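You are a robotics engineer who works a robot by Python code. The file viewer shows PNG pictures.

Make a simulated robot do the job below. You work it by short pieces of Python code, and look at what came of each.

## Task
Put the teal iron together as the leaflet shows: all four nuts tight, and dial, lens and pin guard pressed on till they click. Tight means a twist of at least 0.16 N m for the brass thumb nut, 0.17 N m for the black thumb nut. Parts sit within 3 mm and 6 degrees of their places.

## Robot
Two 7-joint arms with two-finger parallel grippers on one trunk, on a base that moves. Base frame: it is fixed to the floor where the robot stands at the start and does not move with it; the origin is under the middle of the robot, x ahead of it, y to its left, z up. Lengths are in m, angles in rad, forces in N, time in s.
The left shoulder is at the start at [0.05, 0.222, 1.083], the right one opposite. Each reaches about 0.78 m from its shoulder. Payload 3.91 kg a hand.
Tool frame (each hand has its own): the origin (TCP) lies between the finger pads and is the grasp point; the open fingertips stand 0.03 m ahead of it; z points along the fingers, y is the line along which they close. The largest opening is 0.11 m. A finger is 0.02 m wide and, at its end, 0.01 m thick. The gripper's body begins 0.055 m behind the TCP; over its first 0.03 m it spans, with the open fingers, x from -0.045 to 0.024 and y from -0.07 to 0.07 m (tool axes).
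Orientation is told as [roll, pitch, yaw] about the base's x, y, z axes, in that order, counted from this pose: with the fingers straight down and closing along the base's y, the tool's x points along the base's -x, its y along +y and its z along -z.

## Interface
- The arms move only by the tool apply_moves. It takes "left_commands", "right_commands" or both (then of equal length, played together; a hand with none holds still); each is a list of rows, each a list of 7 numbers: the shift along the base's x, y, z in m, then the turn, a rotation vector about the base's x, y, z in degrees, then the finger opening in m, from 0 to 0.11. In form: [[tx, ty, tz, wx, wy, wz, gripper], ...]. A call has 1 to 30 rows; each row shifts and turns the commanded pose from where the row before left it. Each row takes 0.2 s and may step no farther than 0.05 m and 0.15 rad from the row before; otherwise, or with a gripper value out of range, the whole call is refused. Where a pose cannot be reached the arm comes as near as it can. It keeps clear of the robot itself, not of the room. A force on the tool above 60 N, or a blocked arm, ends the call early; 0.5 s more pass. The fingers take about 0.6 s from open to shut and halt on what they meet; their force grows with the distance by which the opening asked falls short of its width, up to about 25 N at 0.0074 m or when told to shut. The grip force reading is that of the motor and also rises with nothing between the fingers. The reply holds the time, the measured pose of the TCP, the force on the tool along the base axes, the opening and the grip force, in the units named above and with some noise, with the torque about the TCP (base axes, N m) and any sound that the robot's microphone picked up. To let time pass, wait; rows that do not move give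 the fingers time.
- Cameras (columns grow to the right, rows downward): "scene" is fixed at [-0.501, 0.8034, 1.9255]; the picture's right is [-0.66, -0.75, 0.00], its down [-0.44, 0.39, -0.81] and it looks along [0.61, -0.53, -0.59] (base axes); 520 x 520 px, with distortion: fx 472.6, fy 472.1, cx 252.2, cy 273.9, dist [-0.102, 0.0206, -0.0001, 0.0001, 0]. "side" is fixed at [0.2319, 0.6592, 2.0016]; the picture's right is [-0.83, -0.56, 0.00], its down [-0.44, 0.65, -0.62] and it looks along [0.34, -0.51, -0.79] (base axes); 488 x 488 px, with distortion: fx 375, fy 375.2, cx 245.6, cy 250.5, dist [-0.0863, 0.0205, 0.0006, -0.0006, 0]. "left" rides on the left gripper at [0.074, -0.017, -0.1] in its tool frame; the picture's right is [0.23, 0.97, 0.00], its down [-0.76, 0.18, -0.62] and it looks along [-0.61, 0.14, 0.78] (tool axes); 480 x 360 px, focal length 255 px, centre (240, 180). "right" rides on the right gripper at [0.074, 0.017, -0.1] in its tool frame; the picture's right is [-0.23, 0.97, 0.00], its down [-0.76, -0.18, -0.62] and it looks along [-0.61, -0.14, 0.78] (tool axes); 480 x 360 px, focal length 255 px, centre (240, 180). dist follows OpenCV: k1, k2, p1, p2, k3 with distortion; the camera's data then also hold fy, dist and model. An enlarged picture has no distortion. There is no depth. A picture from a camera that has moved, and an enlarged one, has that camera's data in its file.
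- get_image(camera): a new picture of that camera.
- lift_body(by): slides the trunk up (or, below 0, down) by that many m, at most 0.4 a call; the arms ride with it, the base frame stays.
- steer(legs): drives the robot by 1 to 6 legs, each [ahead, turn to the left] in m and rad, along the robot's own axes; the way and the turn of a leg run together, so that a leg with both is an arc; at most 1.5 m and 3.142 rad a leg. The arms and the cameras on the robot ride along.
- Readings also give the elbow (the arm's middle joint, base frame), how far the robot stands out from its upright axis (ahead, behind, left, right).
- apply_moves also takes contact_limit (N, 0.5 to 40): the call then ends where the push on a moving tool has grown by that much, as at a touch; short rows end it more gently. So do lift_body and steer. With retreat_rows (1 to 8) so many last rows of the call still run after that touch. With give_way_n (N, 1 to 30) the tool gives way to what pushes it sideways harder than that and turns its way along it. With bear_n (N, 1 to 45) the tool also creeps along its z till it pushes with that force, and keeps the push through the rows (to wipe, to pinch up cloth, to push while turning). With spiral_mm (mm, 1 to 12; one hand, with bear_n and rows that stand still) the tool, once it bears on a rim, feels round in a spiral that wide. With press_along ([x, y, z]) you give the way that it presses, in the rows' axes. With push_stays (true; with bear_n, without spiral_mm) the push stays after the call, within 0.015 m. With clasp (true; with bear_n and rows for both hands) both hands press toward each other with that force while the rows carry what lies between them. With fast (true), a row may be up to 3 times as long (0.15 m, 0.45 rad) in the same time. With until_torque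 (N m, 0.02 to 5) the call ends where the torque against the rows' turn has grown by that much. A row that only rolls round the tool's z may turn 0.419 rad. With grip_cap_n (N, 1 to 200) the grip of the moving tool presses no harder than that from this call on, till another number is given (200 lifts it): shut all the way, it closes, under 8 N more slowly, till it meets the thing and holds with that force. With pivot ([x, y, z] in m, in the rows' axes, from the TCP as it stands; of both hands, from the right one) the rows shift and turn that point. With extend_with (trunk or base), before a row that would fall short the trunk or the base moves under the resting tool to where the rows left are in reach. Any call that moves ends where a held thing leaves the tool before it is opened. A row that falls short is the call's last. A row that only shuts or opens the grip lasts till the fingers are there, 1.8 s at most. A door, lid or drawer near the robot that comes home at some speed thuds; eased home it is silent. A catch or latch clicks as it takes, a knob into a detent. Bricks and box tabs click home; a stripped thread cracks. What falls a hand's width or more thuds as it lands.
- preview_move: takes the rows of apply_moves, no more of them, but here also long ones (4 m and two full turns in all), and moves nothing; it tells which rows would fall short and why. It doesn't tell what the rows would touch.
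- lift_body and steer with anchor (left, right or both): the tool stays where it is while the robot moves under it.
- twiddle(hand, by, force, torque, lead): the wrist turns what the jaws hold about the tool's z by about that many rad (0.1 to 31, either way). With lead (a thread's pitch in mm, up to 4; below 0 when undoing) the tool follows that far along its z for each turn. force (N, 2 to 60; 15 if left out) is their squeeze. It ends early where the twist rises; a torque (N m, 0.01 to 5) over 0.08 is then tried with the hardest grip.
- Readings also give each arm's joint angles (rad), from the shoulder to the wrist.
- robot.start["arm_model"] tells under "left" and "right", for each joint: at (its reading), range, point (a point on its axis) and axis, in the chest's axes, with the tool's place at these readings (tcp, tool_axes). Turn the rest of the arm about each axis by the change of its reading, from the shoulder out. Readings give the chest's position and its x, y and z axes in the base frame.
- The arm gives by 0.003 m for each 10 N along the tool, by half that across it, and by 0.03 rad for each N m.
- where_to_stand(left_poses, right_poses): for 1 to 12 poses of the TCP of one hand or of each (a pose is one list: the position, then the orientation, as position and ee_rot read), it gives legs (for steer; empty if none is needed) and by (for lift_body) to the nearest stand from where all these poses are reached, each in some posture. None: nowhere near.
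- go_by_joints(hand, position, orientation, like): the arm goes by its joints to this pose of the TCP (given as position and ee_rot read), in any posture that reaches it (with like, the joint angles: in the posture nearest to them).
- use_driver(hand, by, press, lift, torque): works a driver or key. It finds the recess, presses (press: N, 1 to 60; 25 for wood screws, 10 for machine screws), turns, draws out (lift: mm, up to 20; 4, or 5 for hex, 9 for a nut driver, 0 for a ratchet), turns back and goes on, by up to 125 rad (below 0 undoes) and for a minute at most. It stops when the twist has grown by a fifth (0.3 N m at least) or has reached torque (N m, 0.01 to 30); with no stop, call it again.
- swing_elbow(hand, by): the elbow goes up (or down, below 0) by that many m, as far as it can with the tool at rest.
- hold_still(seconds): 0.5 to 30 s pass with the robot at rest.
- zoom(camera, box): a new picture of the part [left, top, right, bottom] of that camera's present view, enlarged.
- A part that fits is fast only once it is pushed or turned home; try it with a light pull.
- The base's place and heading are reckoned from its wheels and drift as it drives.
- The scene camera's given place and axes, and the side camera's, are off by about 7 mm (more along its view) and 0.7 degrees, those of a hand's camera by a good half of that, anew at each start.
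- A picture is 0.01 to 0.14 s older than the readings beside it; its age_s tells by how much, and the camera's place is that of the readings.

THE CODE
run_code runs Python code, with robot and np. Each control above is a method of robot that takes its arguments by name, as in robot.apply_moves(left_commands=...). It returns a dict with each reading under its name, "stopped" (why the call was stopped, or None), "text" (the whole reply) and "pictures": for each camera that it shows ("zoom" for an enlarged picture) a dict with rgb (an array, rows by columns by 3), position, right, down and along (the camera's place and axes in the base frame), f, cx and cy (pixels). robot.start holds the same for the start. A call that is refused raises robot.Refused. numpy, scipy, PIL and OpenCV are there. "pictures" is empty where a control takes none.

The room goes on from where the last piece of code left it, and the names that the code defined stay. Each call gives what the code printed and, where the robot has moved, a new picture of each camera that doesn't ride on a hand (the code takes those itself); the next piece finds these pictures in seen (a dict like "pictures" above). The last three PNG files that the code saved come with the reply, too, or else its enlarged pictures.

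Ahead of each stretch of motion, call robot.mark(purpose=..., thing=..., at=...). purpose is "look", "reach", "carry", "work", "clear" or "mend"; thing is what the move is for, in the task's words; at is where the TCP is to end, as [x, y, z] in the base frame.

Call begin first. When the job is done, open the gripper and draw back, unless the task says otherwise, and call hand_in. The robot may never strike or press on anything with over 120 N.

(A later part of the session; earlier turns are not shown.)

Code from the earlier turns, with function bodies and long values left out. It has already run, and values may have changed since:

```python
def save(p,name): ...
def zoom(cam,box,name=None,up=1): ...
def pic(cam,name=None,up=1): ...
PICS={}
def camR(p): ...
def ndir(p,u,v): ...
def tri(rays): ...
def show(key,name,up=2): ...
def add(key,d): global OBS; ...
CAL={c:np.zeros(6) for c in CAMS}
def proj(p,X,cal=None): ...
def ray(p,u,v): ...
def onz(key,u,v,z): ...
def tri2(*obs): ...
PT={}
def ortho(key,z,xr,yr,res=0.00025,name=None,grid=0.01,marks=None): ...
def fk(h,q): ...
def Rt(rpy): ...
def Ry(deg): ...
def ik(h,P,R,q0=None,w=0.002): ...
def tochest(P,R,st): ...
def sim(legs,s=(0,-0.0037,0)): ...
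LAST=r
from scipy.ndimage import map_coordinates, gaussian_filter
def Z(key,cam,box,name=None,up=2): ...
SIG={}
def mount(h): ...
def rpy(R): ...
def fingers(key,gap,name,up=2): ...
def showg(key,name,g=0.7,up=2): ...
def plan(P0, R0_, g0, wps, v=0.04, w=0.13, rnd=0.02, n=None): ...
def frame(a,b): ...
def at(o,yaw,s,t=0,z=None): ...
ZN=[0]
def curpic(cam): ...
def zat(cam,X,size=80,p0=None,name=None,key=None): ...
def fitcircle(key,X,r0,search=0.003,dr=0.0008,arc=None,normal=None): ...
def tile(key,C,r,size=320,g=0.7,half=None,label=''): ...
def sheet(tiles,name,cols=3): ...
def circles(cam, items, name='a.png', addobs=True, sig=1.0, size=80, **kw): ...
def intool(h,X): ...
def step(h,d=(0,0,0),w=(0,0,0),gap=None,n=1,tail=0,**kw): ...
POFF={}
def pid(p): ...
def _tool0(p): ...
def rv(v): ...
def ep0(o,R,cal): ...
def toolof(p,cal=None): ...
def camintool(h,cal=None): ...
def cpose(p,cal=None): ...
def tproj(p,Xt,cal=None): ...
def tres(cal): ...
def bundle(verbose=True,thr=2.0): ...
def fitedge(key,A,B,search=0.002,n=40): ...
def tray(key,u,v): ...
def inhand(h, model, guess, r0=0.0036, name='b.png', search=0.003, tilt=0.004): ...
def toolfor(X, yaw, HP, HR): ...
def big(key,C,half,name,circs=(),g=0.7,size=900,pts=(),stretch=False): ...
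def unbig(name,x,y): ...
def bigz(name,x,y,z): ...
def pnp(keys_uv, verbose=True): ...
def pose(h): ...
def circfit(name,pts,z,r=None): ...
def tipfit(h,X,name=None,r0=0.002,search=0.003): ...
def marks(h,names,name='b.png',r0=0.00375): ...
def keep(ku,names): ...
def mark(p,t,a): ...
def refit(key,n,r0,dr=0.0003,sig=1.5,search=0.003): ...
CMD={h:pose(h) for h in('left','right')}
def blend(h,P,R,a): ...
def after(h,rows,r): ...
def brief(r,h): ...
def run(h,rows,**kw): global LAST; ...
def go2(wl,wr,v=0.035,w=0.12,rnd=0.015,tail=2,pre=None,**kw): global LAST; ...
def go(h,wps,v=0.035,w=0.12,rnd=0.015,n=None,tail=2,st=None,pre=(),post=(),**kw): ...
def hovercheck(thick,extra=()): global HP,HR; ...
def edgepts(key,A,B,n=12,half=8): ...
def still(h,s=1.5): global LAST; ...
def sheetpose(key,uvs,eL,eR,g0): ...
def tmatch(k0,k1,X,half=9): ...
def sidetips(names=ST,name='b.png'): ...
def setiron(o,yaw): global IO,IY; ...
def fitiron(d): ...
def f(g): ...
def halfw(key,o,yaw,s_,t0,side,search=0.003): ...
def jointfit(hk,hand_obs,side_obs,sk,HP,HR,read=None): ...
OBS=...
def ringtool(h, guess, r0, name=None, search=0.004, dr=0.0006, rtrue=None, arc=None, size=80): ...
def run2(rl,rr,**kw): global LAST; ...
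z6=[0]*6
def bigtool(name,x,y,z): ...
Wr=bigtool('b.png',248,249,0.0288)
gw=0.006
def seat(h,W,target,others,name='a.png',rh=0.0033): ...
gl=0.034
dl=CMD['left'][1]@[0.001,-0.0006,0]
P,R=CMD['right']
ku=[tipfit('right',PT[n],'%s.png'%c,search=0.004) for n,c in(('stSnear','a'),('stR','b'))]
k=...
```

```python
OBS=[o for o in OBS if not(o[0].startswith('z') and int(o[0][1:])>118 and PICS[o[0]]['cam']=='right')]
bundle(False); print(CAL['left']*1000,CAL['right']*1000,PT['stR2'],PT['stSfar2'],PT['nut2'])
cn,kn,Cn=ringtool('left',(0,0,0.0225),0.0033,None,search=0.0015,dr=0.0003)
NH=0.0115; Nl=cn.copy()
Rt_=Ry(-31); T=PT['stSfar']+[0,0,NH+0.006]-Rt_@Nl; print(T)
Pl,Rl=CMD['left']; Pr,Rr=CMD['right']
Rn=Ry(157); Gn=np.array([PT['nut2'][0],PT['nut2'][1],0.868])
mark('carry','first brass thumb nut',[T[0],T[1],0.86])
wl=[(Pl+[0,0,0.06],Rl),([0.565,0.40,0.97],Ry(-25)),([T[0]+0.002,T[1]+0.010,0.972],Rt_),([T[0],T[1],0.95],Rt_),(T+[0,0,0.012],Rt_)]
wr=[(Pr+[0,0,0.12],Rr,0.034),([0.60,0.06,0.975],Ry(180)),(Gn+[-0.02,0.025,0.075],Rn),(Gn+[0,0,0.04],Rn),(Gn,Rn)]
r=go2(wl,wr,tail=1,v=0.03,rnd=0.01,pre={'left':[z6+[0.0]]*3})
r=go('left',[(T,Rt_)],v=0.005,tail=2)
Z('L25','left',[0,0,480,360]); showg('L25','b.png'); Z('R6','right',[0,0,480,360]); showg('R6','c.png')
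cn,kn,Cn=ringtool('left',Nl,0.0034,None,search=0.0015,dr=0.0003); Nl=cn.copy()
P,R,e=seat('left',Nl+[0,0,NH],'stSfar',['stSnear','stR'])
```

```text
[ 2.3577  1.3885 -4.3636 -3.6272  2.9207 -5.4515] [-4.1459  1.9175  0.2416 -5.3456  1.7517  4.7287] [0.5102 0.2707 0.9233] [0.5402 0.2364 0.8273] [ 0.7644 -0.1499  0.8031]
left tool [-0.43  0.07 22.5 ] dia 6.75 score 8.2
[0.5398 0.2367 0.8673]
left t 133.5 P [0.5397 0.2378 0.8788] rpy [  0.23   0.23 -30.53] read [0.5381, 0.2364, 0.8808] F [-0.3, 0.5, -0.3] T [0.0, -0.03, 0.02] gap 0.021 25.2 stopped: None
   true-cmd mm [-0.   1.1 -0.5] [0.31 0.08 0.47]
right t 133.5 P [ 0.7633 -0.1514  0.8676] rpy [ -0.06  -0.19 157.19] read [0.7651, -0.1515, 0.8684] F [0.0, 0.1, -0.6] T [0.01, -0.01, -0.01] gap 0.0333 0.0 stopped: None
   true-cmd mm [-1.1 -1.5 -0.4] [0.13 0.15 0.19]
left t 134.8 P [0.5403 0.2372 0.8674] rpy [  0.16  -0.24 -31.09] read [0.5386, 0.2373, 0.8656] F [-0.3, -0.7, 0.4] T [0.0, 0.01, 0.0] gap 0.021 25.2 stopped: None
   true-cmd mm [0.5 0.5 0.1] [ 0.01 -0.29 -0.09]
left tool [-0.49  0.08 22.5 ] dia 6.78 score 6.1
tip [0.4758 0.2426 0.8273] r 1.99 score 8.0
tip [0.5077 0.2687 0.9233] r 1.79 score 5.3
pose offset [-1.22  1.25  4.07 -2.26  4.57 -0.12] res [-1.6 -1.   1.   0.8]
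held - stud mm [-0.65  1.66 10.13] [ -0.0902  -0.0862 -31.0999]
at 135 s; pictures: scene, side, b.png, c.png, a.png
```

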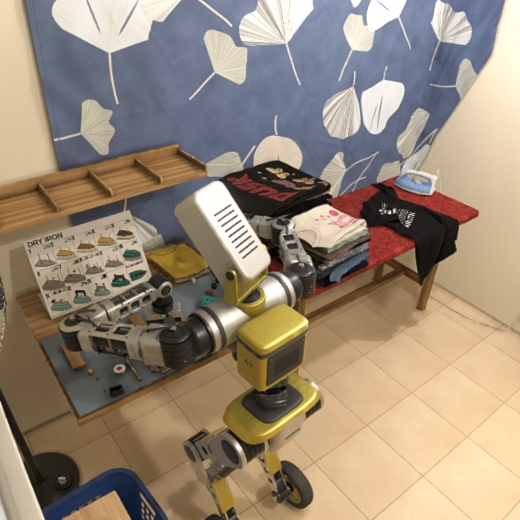

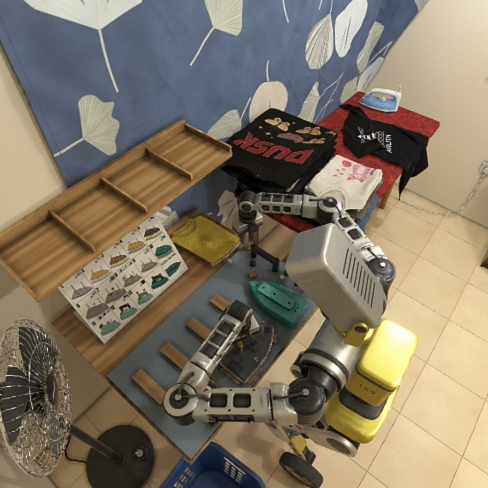

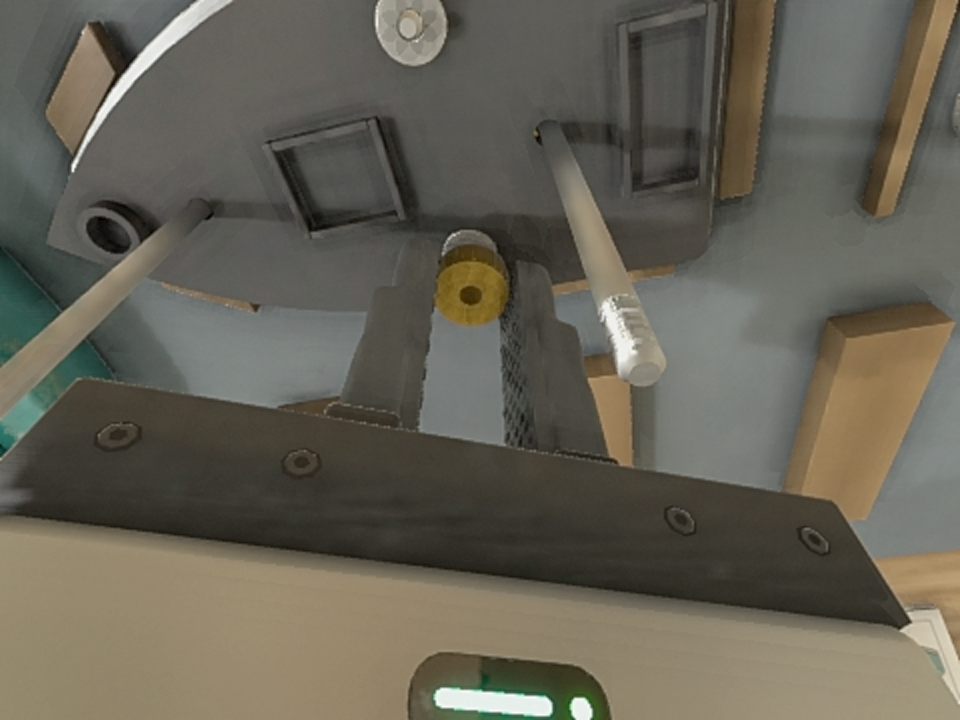

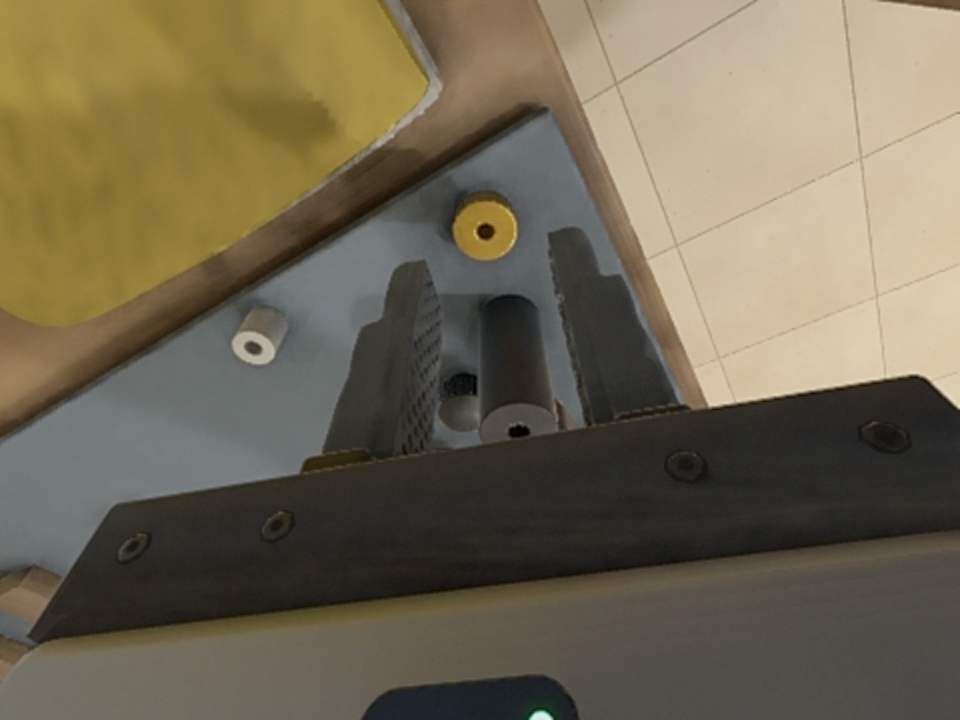

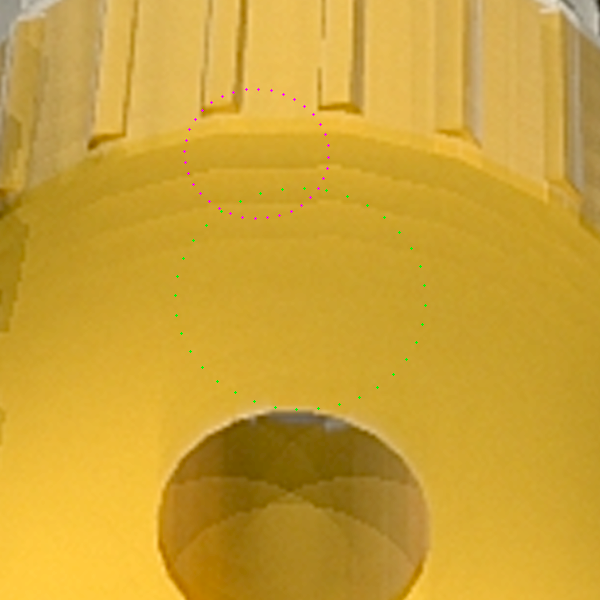

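```python
POFF.pop(PICS[kn]['_id'],None)
k1=zat('left',PT['stR']); big(k1,PT['stR'],0.008,'a.png',[(PT['stR'],0.002)],size=600,stretch=True)
t1=tipfit('left',PT['stSnear'],'b.png')
key,out=sidetips(['stF','stR','stSnear'],'c.png')
```

```text
tip [0.4758 0.2426 0.8273] r 1.99 score 7.7
stF [-0.8  -0.87  0.  ] 10.9
stR [-0.81 -0.7   0.  ] 7.3
stSnear [-0.17 -0.62  0.  ] 7.7
at 135 s; pictures: a.png, b.png, c.png
```

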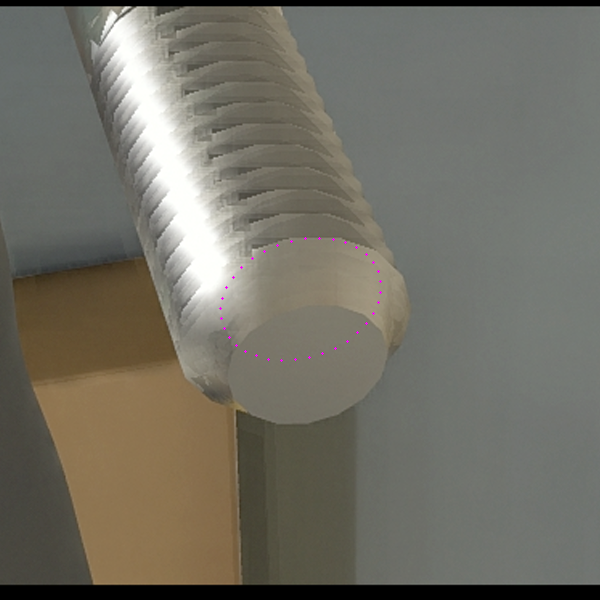

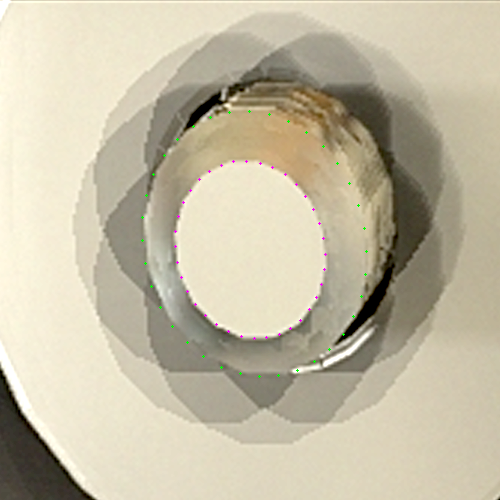

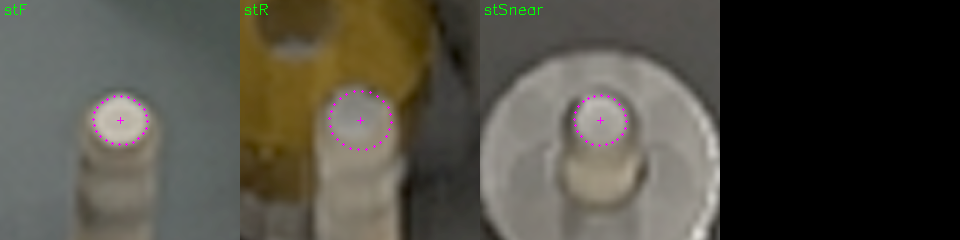

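```python
k,u,v=unbig('a.png',308,364)
P,R=pnp([t1,(k,u,v,PT['stR'],2.0)]); e=P+R@(Nl+[0,0,NH])-PT['stSfar']; print(e*1000,rpy(R))
ZN[0]+=1; k=zat('side',P+R@Nl); C,r_,s=fitcircle(k,P+R@Nl,0.0034,search=0.003,dr=0.0002); print('side sees nut hole at',(C-P-R@Nl)*1000); big(k,C,0.025,'a.png',[(C,r_),(PT['stSfar'],0.002)],size=600)
cn2,k2,C2=ringtool('right',intool('right',PT['nut2']),0.011,'b.png',rtrue=0.011); print(C2,PT['nut2'])
```

```text
pose offset [-1.29  0.18 -0.92 -0.06 -0.5   0.12] res [ 0.1 -0.1 -0.1 -0.2]
[-0.5478  0.6694  5.1462] [  0.1683  -0.27   -31.0871]
side sees nut hole at [-0.2757 -1.1321  0.    ]
right by size [-2.55 -2.35 66.37]
right tool [-1.77 -2.19 64.64] dia 21.77 score 8.5
[ 0.7623 -0.1488  0.8031] [ 0.7644 -0.1499  0.8031]
at 135 s; pictures: a.png, b.png
```

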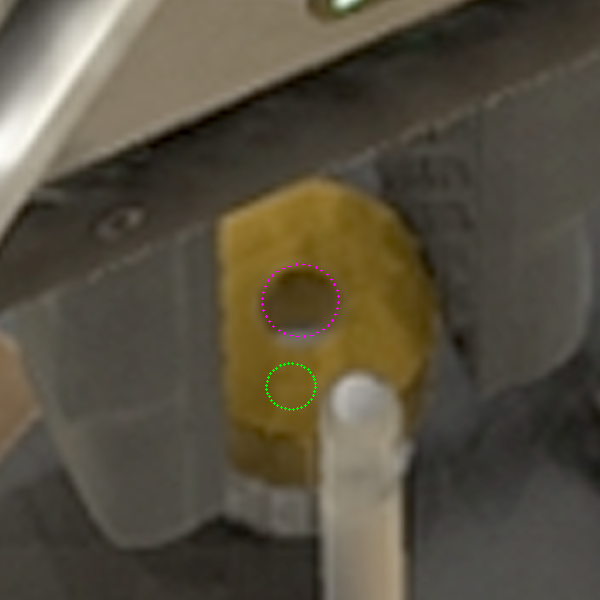

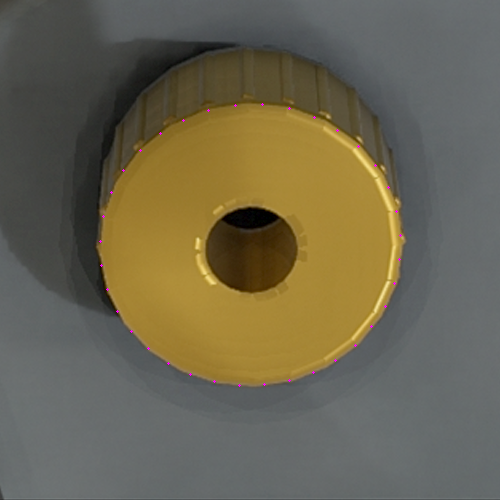

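```python
r=run('left',[[0.0005,-0.0006,-0.001,0,0,0,0.0],[0,0,-0.002,0,0,0,0.0]]+[[0,0,-0.002,0,0,0,0.0]]*6,contact_limit=4)
def robusttip(h,n,name=None):
    X=PT[n]; k=zat(h,X); p=PICS[k]; o,_=cpose(p)
    # flat top is an evenly shaded disc: search the place where its inside is most even and its rim has contrast
    im=gaussian_filter(p['rgb'].astype(float).mean(2),1.0); th=np.linspace(0,2*np.pi,36,endpoint=False); e=np.stack([np.cos(th),np.sin(th),0*th],1)
    inn=np.vstack([e*r for r in(0.0006,0.0012,0.0017)]); gg=np.arange(-0.004,0.004,0.0001); C=np.array([[X[0]+a,X[1]+b,X[2]] for a in gg for b in gg])
    def samp(Pp): uv=proj(p,Pp.reshape(-1,3))-0.5; return map_coordinates(im,[uv[:,1],uv[:,0]],order=1,mode='nearest').reshape(Pp.shape[:-1])
    a=samp(C[:,None]+inn[None]); c=np.sqrt(np.abs(samp(C[:,None]+e[None]*0.00225)-samp(C[:,None]+e[None]*0.00175))).mean(1)
    C0=C[(c/(1+a.std(1)/4)).argmax()]; C,r_,s=fitcircle(k,C0,0.002,search=0.0003,dr=0.00002)
    TT.append(tile(k,C,r_,half=0.005,label=n,size=240)); return (k,*proj(p,C)[0],np.array(X),2.0)
def where(h,W,target,others,name='c.png'):
    global TT; TT=[]
    P,R=pnp([robusttip(h,n) for n in others]); sheet(TT,name,len(TT)); e=(P+R@W-PT[target]); print('held - stud mm',np.round(e*1000,2),np.round(rpy(R),2)); return P,R,e
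cn,kn,Cn=ringtool('left',Nl,0.0034,'a.png',search=0.002,dr=0.0003)
P,R,e=where('left',cn+[0,0,NH],'stSfar',['stSnear','stR'])
```

```text
left t 136.6 P [0.5404 0.2351 0.8597] rpy [  0.2   -0.21 -30.95] read [0.5391, 0.2363, 0.8583] F [-1.2, 0.4, -0.6] T [0.02, -0.01, 0.0] gap 0.021 24.9 stopped: stopped in row 6 (left hand): the force on the tool changed by as much as was asked; the commanded pose now lies on the row's line, as far along as the tool got
left tool [-0.5   0.07 22.5 ] dia 6.78 score 6.4
pose offset [ 0.06  1.15 -0.26 -0.58 -0.42 -0.22] res [ 0.1  0.1  0.1 -0.1]
held - stud mm [ 0.94 -0.47 -1.83] [  0.19  -0.25 -30.97]
at 137 s; pictures: scene, side, a.png, c.png
```

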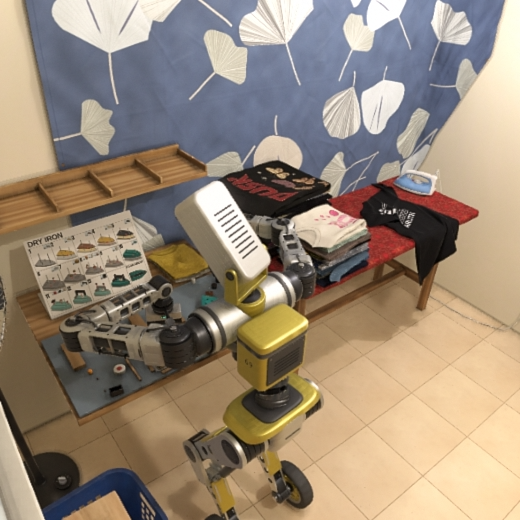

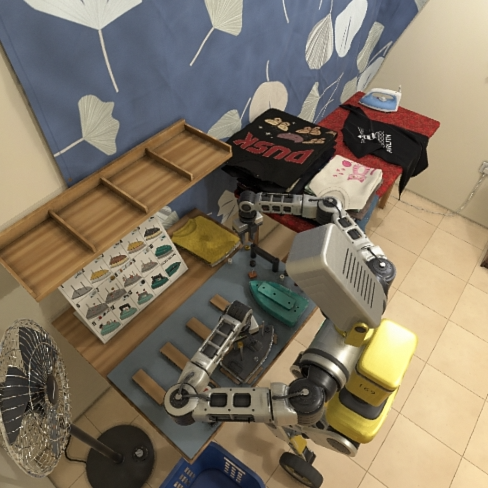

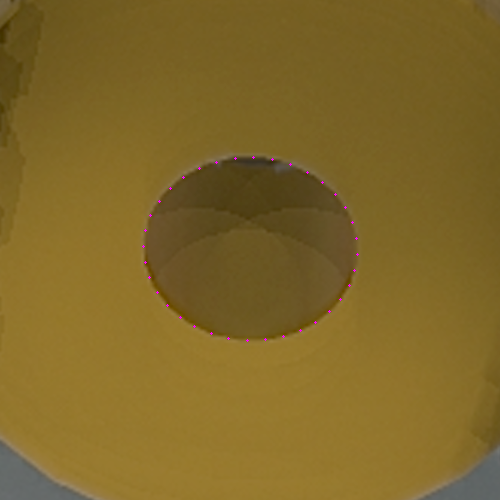

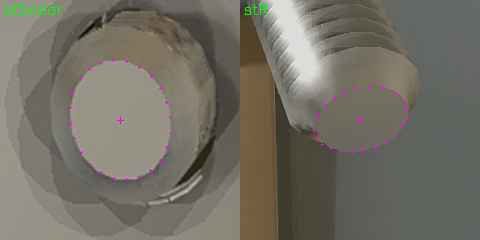

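```python
NH=0.011
r=run('left',[[-0.0007,0.00035,0,0,0,0,0.0]]+[[0,0,-0.001,0,0,0,0.0]]*3+[[0,0,-0.002,0,0,0,0.0]]*3,contact_limit=5)
cn,kn,Cn=ringtool('left',Nl,0.0034,'a.png',search=0.002,dr=0.0003)
P,R,e=where('left',cn+[0,0,NH],'stSfar',['stSnear','stR'])
```

```text
left t 138.7 P [0.54   0.2353 0.854 ] rpy [  0.05  -0.19 -31.09] read [0.539, 0.2371, 0.8545] F [-0.5, -0.4, -0.5] T [-0.05, 0.06, -0.03] gap 0.0208 25.0 stopped: stopped in row 7 (left hand): the force on the tool changed by as much as was asked; the commanded pose now lies on the row's line, as far along as the tool got
left tool [-0.4   0.08 22.5 ] dia 6.76 score 6.5
pose offset [-0.02  1.13 -0.09 -0.12 -0.1  -0.45] res [ 0.2 -0.1  0.1 -0. ]
held - stud mm [ 0.29 -0.28 -6.93] [  0.05  -0.2  -31.12]
at 139 s; pictures: scene, side, a.png, c.png
```

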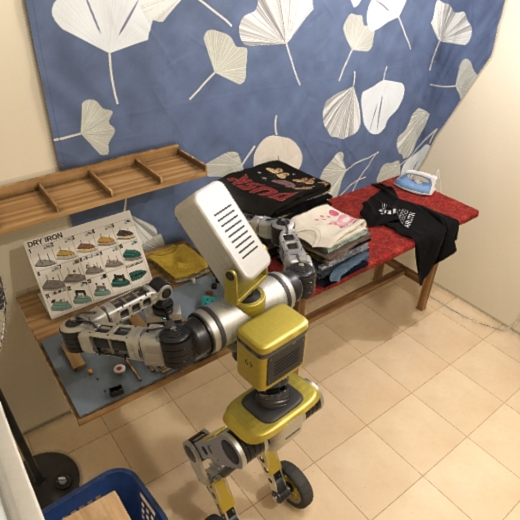

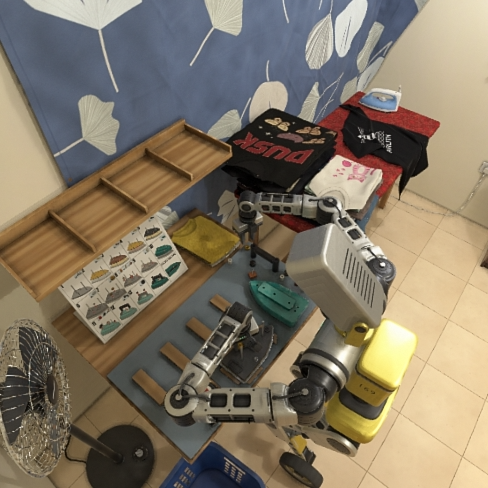

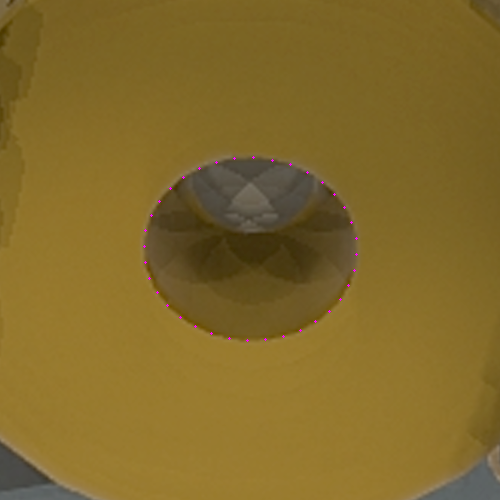

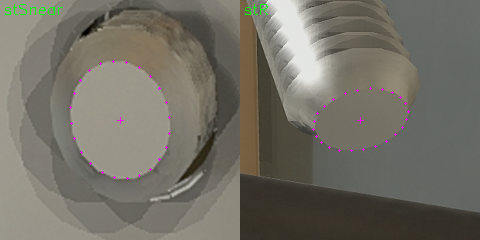

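```python
def roll(h,deg,gap,per=23.0):
    n=int(np.ceil(abs(deg)/per)); ax=CMD[h][1][:,2]
    return [[0,0,0,*(ax*deg/n),gap] for i in range(n)]   # deg>0: clockwise from above
def yawof(h): return rpy(CMD[h][1])[2]
CMD['left']=(np.array([0.540,0.2360,0.854]),pose('left')[1])
mark('work','first brass thumb nut',[0.540,0.236,0.851])
r=run('left',[[0,0,-0.0006,0,0,0,0.0]]+roll('left',63,0.0,16)+[z6+[0.0]]*3,until_torque=0.1,grip_cap_n=12)
print([l for l in r['text'].split('\n') if 'mean' in l])
Z('L26','left',[0,0,480,360]); showg('L26','a.png')
cn,kn,Cn=ringtool('left',Nl,0.0034,'b.png',search=0.002,dr=0.0003)
```

```text
left t 140.4 P [0.5401 0.2359 0.8542] rpy [  0.22   0.2  -93.94] read [0.54, 0.2369, 0.8536] F [-1.0, -0.2, -0.1] T [-0.01, 0.0, -0.04] gap 0.02 10.8 stopped: None
   true-cmd mm [ 0.1 -0.1  0.8] [ 0.25 -0.04  0.18]
['left_mean force: [-0.77, -0.63, -0.2]', 'right_mean force: [-0.04, 0.1, 0.22]']
left tool [-0.65  0.17 22.5 ] dia 6.79 score 9.7
at 140 s; pictures: scene, side, a.png, b.png
```

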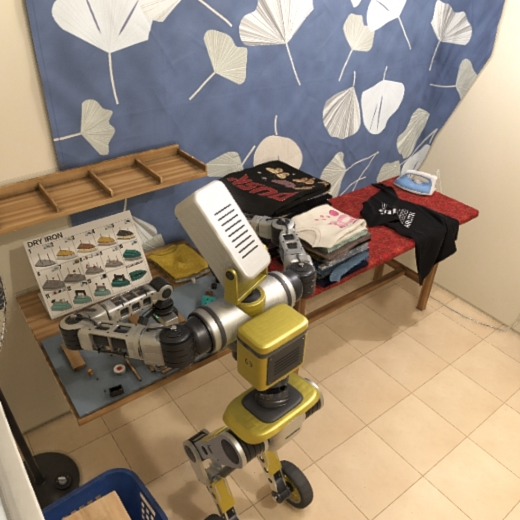

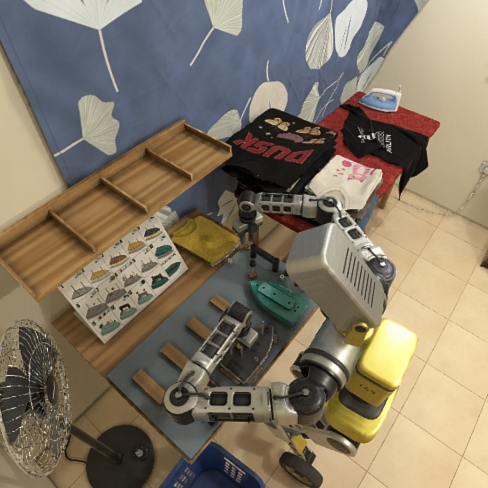

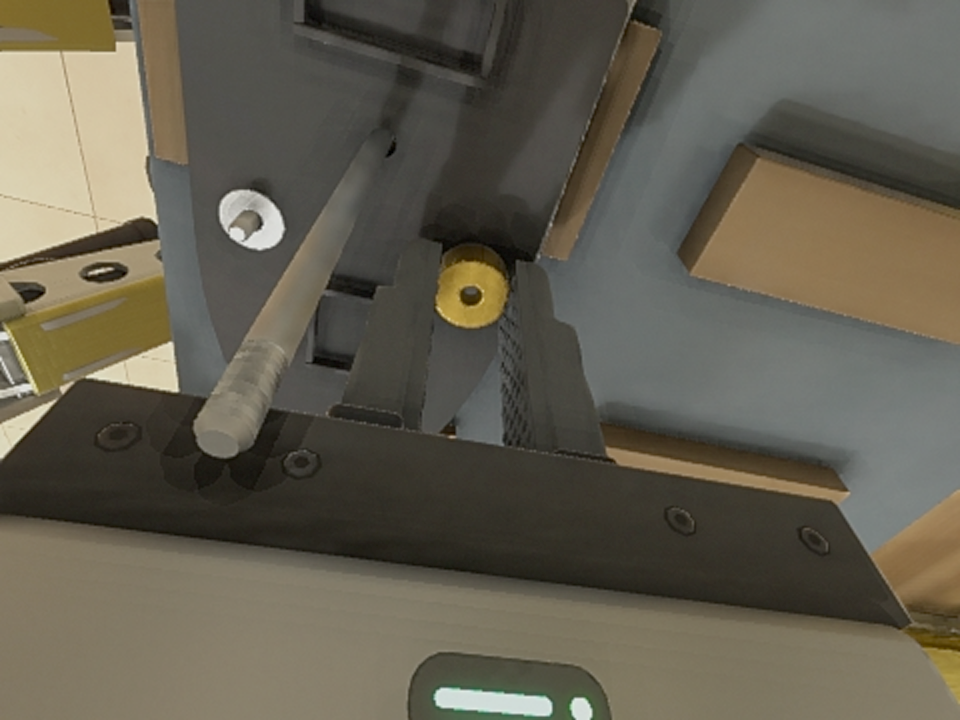

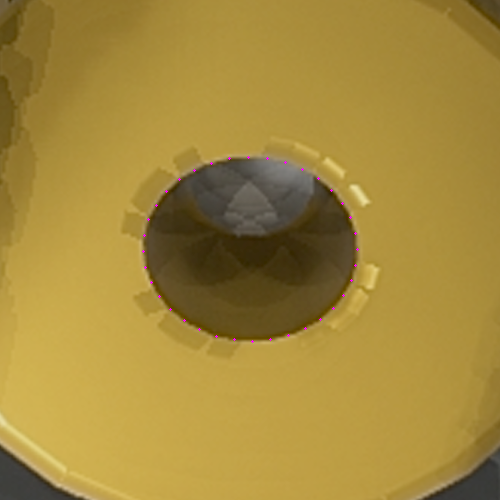

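```python
import io,contextlib
def quiet(f,*a,**k):
    with contextlib.redirect_stdout(io.StringIO()): return f(*a,**k)
def meanF(r,h): return r.get(h+'_mean force')
def stroke(h,ystart,yend,opn,tq=0.09,cap=12,dz=-0.00025,per=23.0):
    y=yawof(h); back=(ystart-y+180)%360-180
    r0=quiet(run,h,[[0,0,0,0,0,0,opn]]+roll(h,-back,opn)+[[0,0,dz,0,0,0,opn],z6+[0.0]],grip_cap_n=cap)
    r=quiet(run,h,roll(h,ystart-yend,0.0,per),until_torque=tq)
    P,R=pose(h); print(h,'t',r['time_s'],'yaw %.1f'%rpy(R)[2],'P',P,'F0',r0[h+'_force'],'F',r[h+'_force'],'T',r[h+'_torque'],'gap',r[h+'_finger_gap'],r0['stopped'] or '',r['stopped'] or '',[l for l in (r0['text']+'\n'+r['text']).split('\n') if 'sound' in l or 'heard' in l or 'click' in l or 'crack' in l])
    return r0['stopped'] or r['stopped']
for i in range(5):
    if stroke('left',-3,-94,0.029): break
cn,kn,Cn=ringtool('left',Nl,0.0034,'b.png',search=0.002,dr=0.0003)
```

```text
left t 144.2 yaw -93.9 P [0.5392 0.2354 0.8529] F0 [2.1, -2.6, 0.4] F [-1.5, -2.6, 0.4] T [-0.07, 0.03, 0.06] gap 0.02   []
left t 148.3 yaw -94.2 P [0.5406 0.2361 0.8528] F0 [-1.3, 0.5, -0.5] F [-1.9, -2.1, -0.6] T [-0.04, 0.02, 0.03] gap 0.02   []
left t 152.5 yaw -94.1 P [0.5397 0.2355 0.8518] F0 [1.6, -2.3, -0.5] F [-1.4, -2.4, 0.1] T [-0.11, 0.02, 0.0] gap 0.02   []
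left t 156.2 yaw -94.2 P [0.5402 0.2361 0.8516] F0 [-0.5, -0.4, 0.7] F [-1.7, -2.1, -0.1] T [-0.1, 0.04, 0.03] gap 0.0197   []
left t 160.4 yaw -94.2 P [0.5397 0.2369 0.85  ] F0 [-0.5, -0.4, 0.5] F [-0.8, -2.0, 0.1] T [-0.05, -0.01, 0.01] gap 0.0202   []
left tool [-0.78  0.26 22.5 ] dia 6.83 score 9.7
at 160 s; pictures: scene, side, b.png
```

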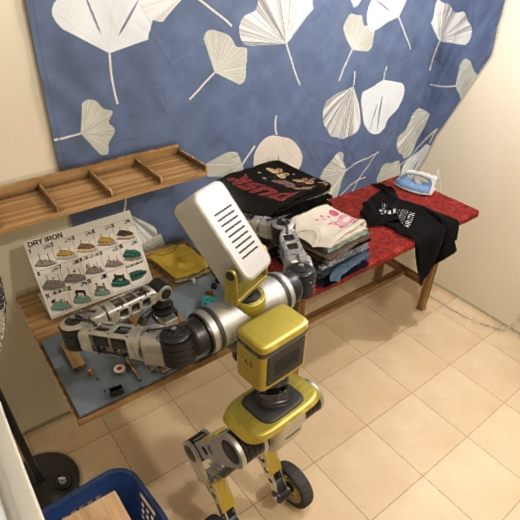

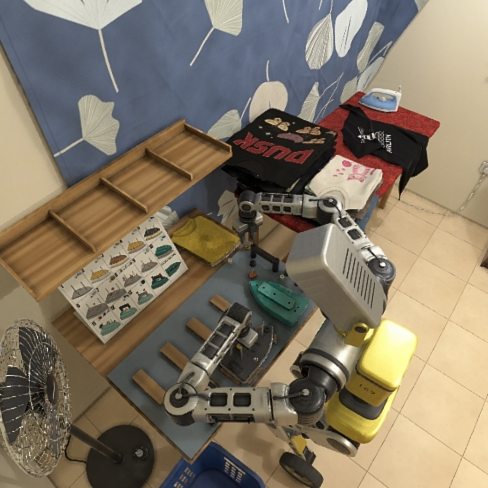

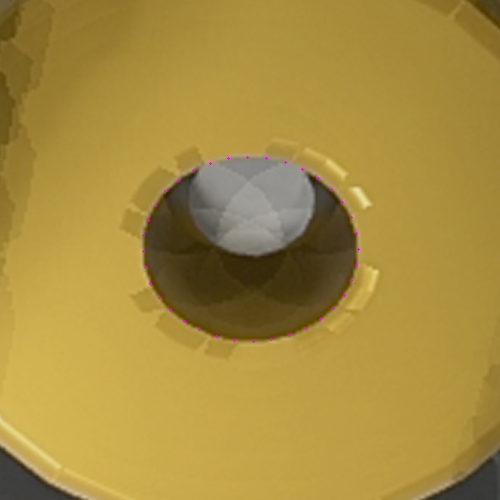

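```python
def stroke(h,ystart,yend,opn,tq=0.09,cap=12,d=(0,0,0),per=23.0):
    y=yawof(h); back=(ystart-y+180)%360-180
    rb=roll(h,-back,opn)
    r0=quiet(run,h,[[*d,0,0,0,opn]]+([z6+[opn]] if any(d) else [])+rb+[z6+[0.0]],grip_cap_n=cap)
    r=quiet(run,h,roll(h,ystart-yend,0.0,per),until_torque=tq)
    P,R=pose(h); print(h,'t',r['time_s'],'yaw %.1f'%rpy(R)[2],'P',P,'F0',r0[h+'_force'],'F',r[h+'_force'],'T',r[h+'_torque'],'gap',r[h+'_finger_gap'],r0['stopped'] or '',r['stopped'] or '',[l for l in (r0['text']+'\n'+r['text']).split('\n') if 'sound' in l or 'heard' in l or 'click' in l or 'crack' in l])
    return r0['stopped'] or r['stopped']
for i in range(8):
    if stroke('left',-3,-94,0.029,d=(-0.00015,-0.0003,0.0005) if i==0 else (0,0,0),per=23 if i<3 else 15.5): break
print(LAST['text'])
cn,kn,Cn=ringtool('left',Nl,0.0034,'b.png',search=0.002,dr=0.0003)
```

```text
left t 164.4 yaw -94.2 P [0.5395 0.2367 0.8527] F0 [1.0, 0.3, -0.1] F [-0.1, 4.0, 3.6] T [0.07, 0.08, 0.0] gap 0.0198   []
left t 168.7 yaw -93.9 P [0.5391 0.2355 0.852 ] F0 [1.0, 0.3, -0.2] F [-1.0, -0.9, -0.5] T [-0.01, -0.01, 0.0] gap 0.0199   []
left t 172.7 yaw -94.2 P [0.5389 0.2359 0.8525] F0 [0.7, 0.9, -0.3] F [-1.6, 2.2, 0.1] T [0.06, 0.04, 0.01] gap 0.0202   []
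left t 177.0 yaw -93.5 P [0.5394 0.2356 0.8518] F0 [-1.1, 2.1, 0.6] F [-1.3, 5.7, 0.4] T [0.12, -0.01, 0.02] gap 0.0202   []
left t 181.7 yaw -94.3 P [0.5401 0.2368 0.8512] F0 [-0.7, 0.7, -0.1] F [-0.6, 1.5, 0.2] T [0.04, 0.02, 0.04] gap 0.0202   []
left t 185.9 yaw -94.2 P [0.5405 0.2355 0.8526] F0 [0.1, 0.5, 0.9] F [1.1, -0.2, 2.5] T [0.0, 0.04, 0.04] gap 0.0202   []
left t 190.7 yaw -93.9 P [0.5401 0.2362 0.8523] F0 [1.0, 0.4, 0.7] F [0.2, -0.9, -1.8] T [0.0, -0.05, -0.04] gap 0.0199   []
left t 195.8 yaw -94.2 P [0.54   0.2362 0.8531] F0 [0.4, 1.7, 3.4] F [1.6, 2.0, 2.9] T [0.04, 0.01, 0.02] gap 0.0199   []
time_s: 195.8
left_position: [0.5387, 0.2373, 0.8534]
left_ee_rot: [0.002, 0.005, -1.642]
left_force: [1.6, 2.0, 2.9]
left_torque: [0.04, 0.01, 0.02]
left_finger_gap: 0.0199
left_grasp_force: 12.6
left_joint angles: [1.431, 0.661, -1.585, 2.176, 1.421, -1.555, -0.105]
left_elbow: [0.5099, 0.5258, 1.0515]
right_position: [0.765, -0.1516, 0.8684]
right_ee_rot: [-0.001, -0.002, 2.744]
right_force: [0.2, -0.6, -0.2]
right_torque: [0.0, 0.02, 0.0]
right_finger_gap: 0.0333
right_grasp_force: 0.0
right_joint angles: [1.539, 0.658, -1.616, 1.107, 1.581, -1.501, -2.314]
right_elbow: [0.4979, -0.2539, 1.0772]
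left joints allow a turn about the tool's z of: [2.793, -3.142]
trunk travel left (down, up): [-0.328, 0.154]
robot x, y, heading: [0.209, 0.1394, -0.02]
stands out: [0.653, 0.293, 0.447, 0.449]
chest position: [0.2073, 0.1403, 1.0866]
chest axes: [[0.9998, -0.0213, 0.0001], [0.0213, 0.9998, -0.0001], [0.0, 0.0001, 1.0]]
left tool [ 0.51 -0.15 22.5 ] dia 6.62 score 11.2
at 196 s; pictures: scene, side, b.png
```

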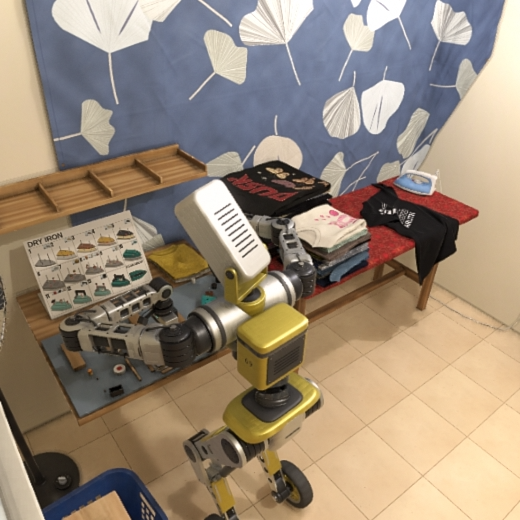

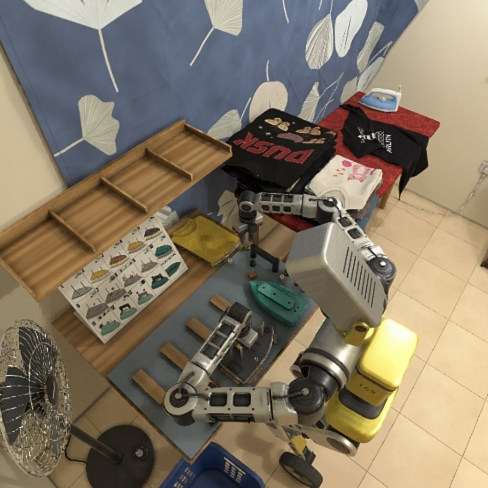

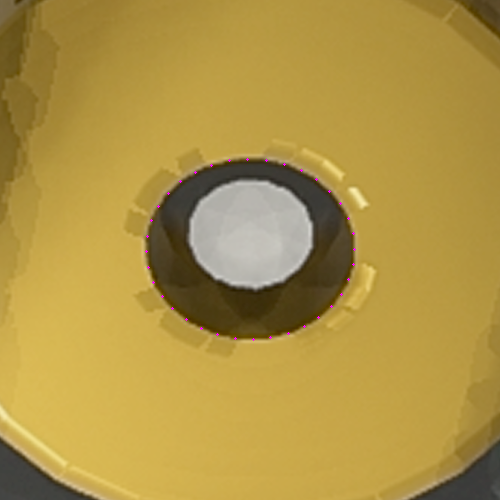

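```python
for i in range(3):
    if stroke('left',-3,-94,0.029,per=11.5): break
cn,kn,Cn=ringtool('left',Nl+[0,0,0.001],0.0034,'b.png',search=0.002,dr=0.0003)
Z('L26','left',[160,90,320,210]); showg('L26','a.png')
```

```text
left t 201.0 yaw -93.8 P [0.5392 0.2356 0.8518] F0 [-0.3, -0.8, -0.2] F [-1.0, -0.5, -0.1] T [-0.06, 0.04, 0.04] gap 0.0199   []
left t 205.8 yaw -94.2 P [0.5401 0.2359 0.8521] F0 [0.3, 0.6, -0.3] F [2.9, 2.4, -0.2] T [0.0, -0.02, 0.02] gap 0.0199   []
left t 209.7 yaw -28.3 P [0.5414 0.236  0.8521] F0 [1.1, 3.0, 0.4] F [0.4, 0.7, -0.2] T [-0.04, 0.0, -0.09] gap 0.02  stopped in row 3 (left hand): the torque grew by the amount asked; the commanded pose is now the measured one []
left tool [ 0.5  -0.03 23.5 ] dia 6.68 score 7.8
at 210 s; pictures: scene, side, b.png, a.png
```

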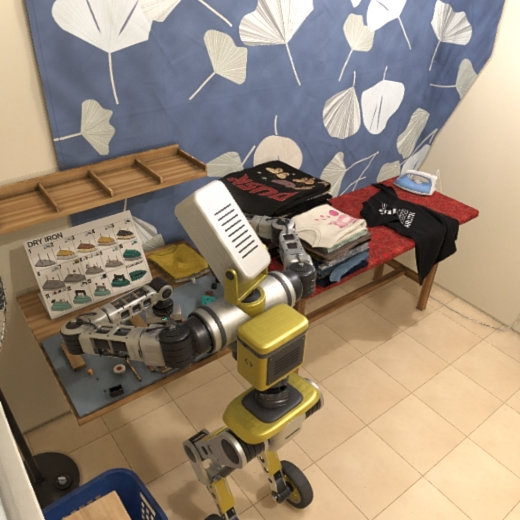

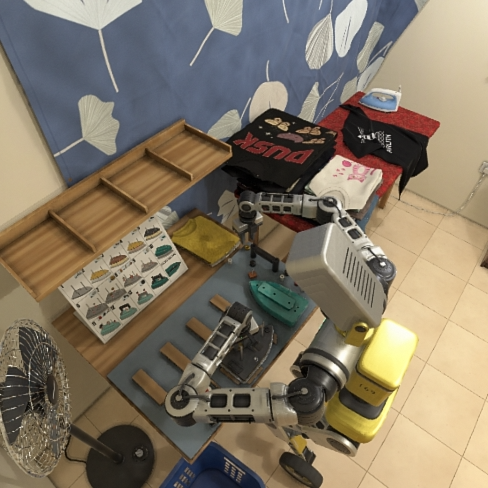

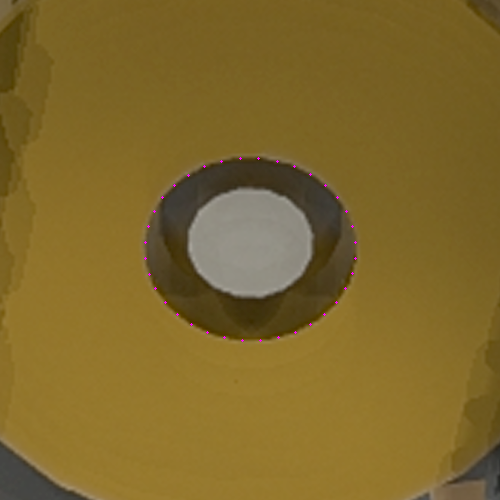

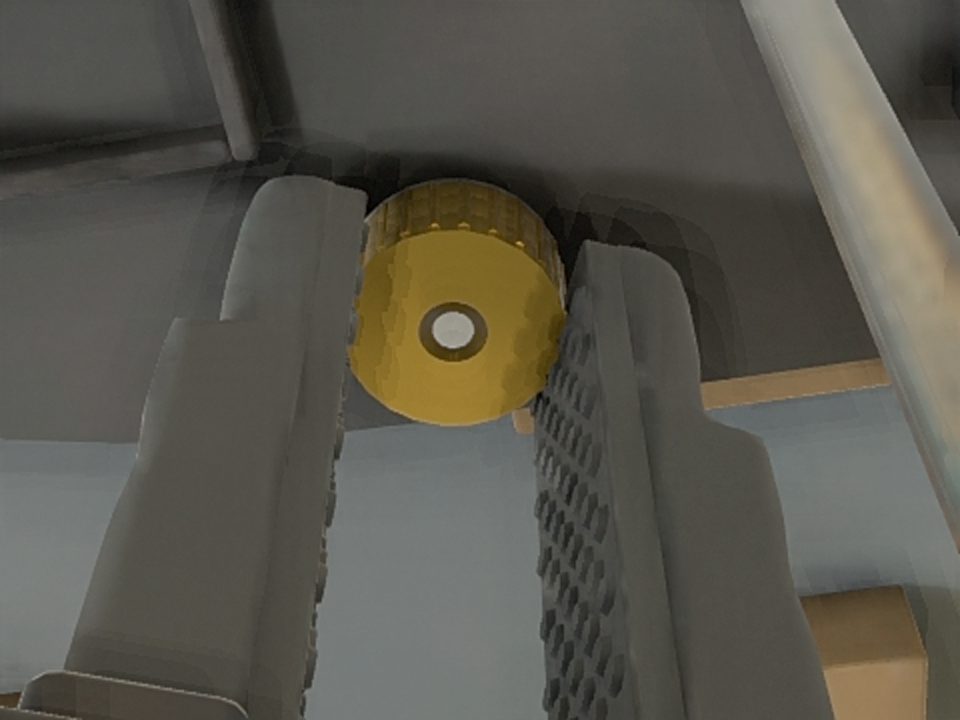

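```python
def tz(h,n=3):
    v=[LAST[h+'_torque'][2]]
    for i in range(n-1): v.append(robot.hold_still(seconds=0.5)[h+'_torque'][2])
    return float(np.mean(v)),v
r=quiet(run,'left',[z6+[0.0]],grip_cap_n=200); print(r['left_grasp_force'],r['left_torque'])
for i in range(8):
    r=quiet(run,'left',roll('left',4,0.0)); t=r['left_torque'][2]; print('yaw %.1f'%rpy(pose('left')[1])[2],r['left_torque'],r['left_force'],r['stopped'])
    if t>0.16: break
print(tz('left',4))
```

```text
24.6 [-0.04, 0.05, 0.0]
yaw -31.8 [0.01, 0.01, 0.09] [-0.3, -0.5, 2.7] None
yaw -35.8 [-0.05, 0.01, 0.15] [-1.7, -0.9, 0.0] None
yaw -39.9 [-0.02, 0.01, 0.13] [-1.8, -0.2, 0.5] None
yaw -43.9 [0.02, 0.03, 0.15] [-0.4, -0.2, 0.1] None
yaw -47.8 [-0.09, -0.05, 0.18] [-1.1, -3.8, 0.0] None
(0.11, [0.18, 0.1, 0.09, 0.07])
at 214 s; pictures: scene, side
```

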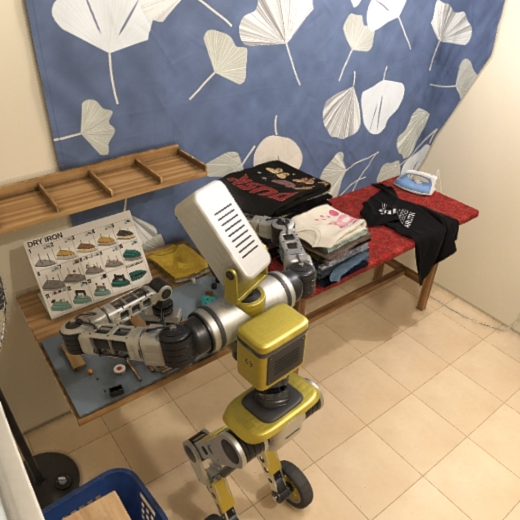

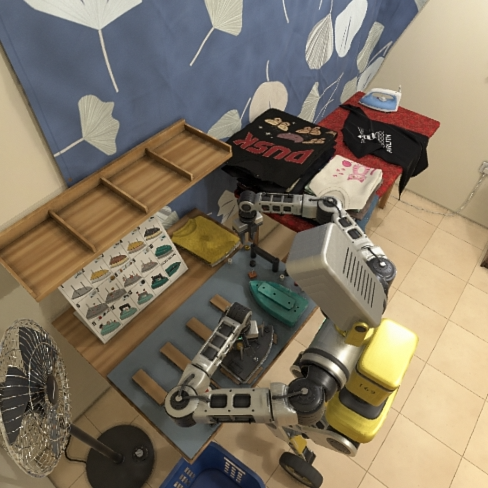

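```python
Z('k0','left',[195,110,275,170]); showg('k0','a.png')
ts=[]
for i in range(9):
    r=quiet(run,'left',roll('left',4,0.0)); ts.append(r['left_torque'][2]); print('yaw %.1f'%rpy(pose('left')[1])[2],r['left_torque'],r['left_force'],r['stopped'],[l for l in r['text'].split('\n') if 'sound' in l or 'crack' in l])
    if len(ts)>1 and np.mean(ts[-2:])>0.225: break
Z('k1','left',[195,110,275,170]); showg('k1','b.png')
```

```text
yaw -51.8 [-0.13, 0.08, 0.19] [-1.4, -2.2, -0.7] None []
yaw -55.5 [-0.04, 0.02, 0.18] [-2.7, -1.8, 0.0] None []
yaw -59.8 [-0.07, 0.16, 0.2] [-0.1, -2.3, -0.2] None []
yaw -63.5 [-0.06, 0.04, 0.26] [-1.2, -2.9, 0.4] None []
at 216 s; pictures: scene, side, a.png, b.png
```

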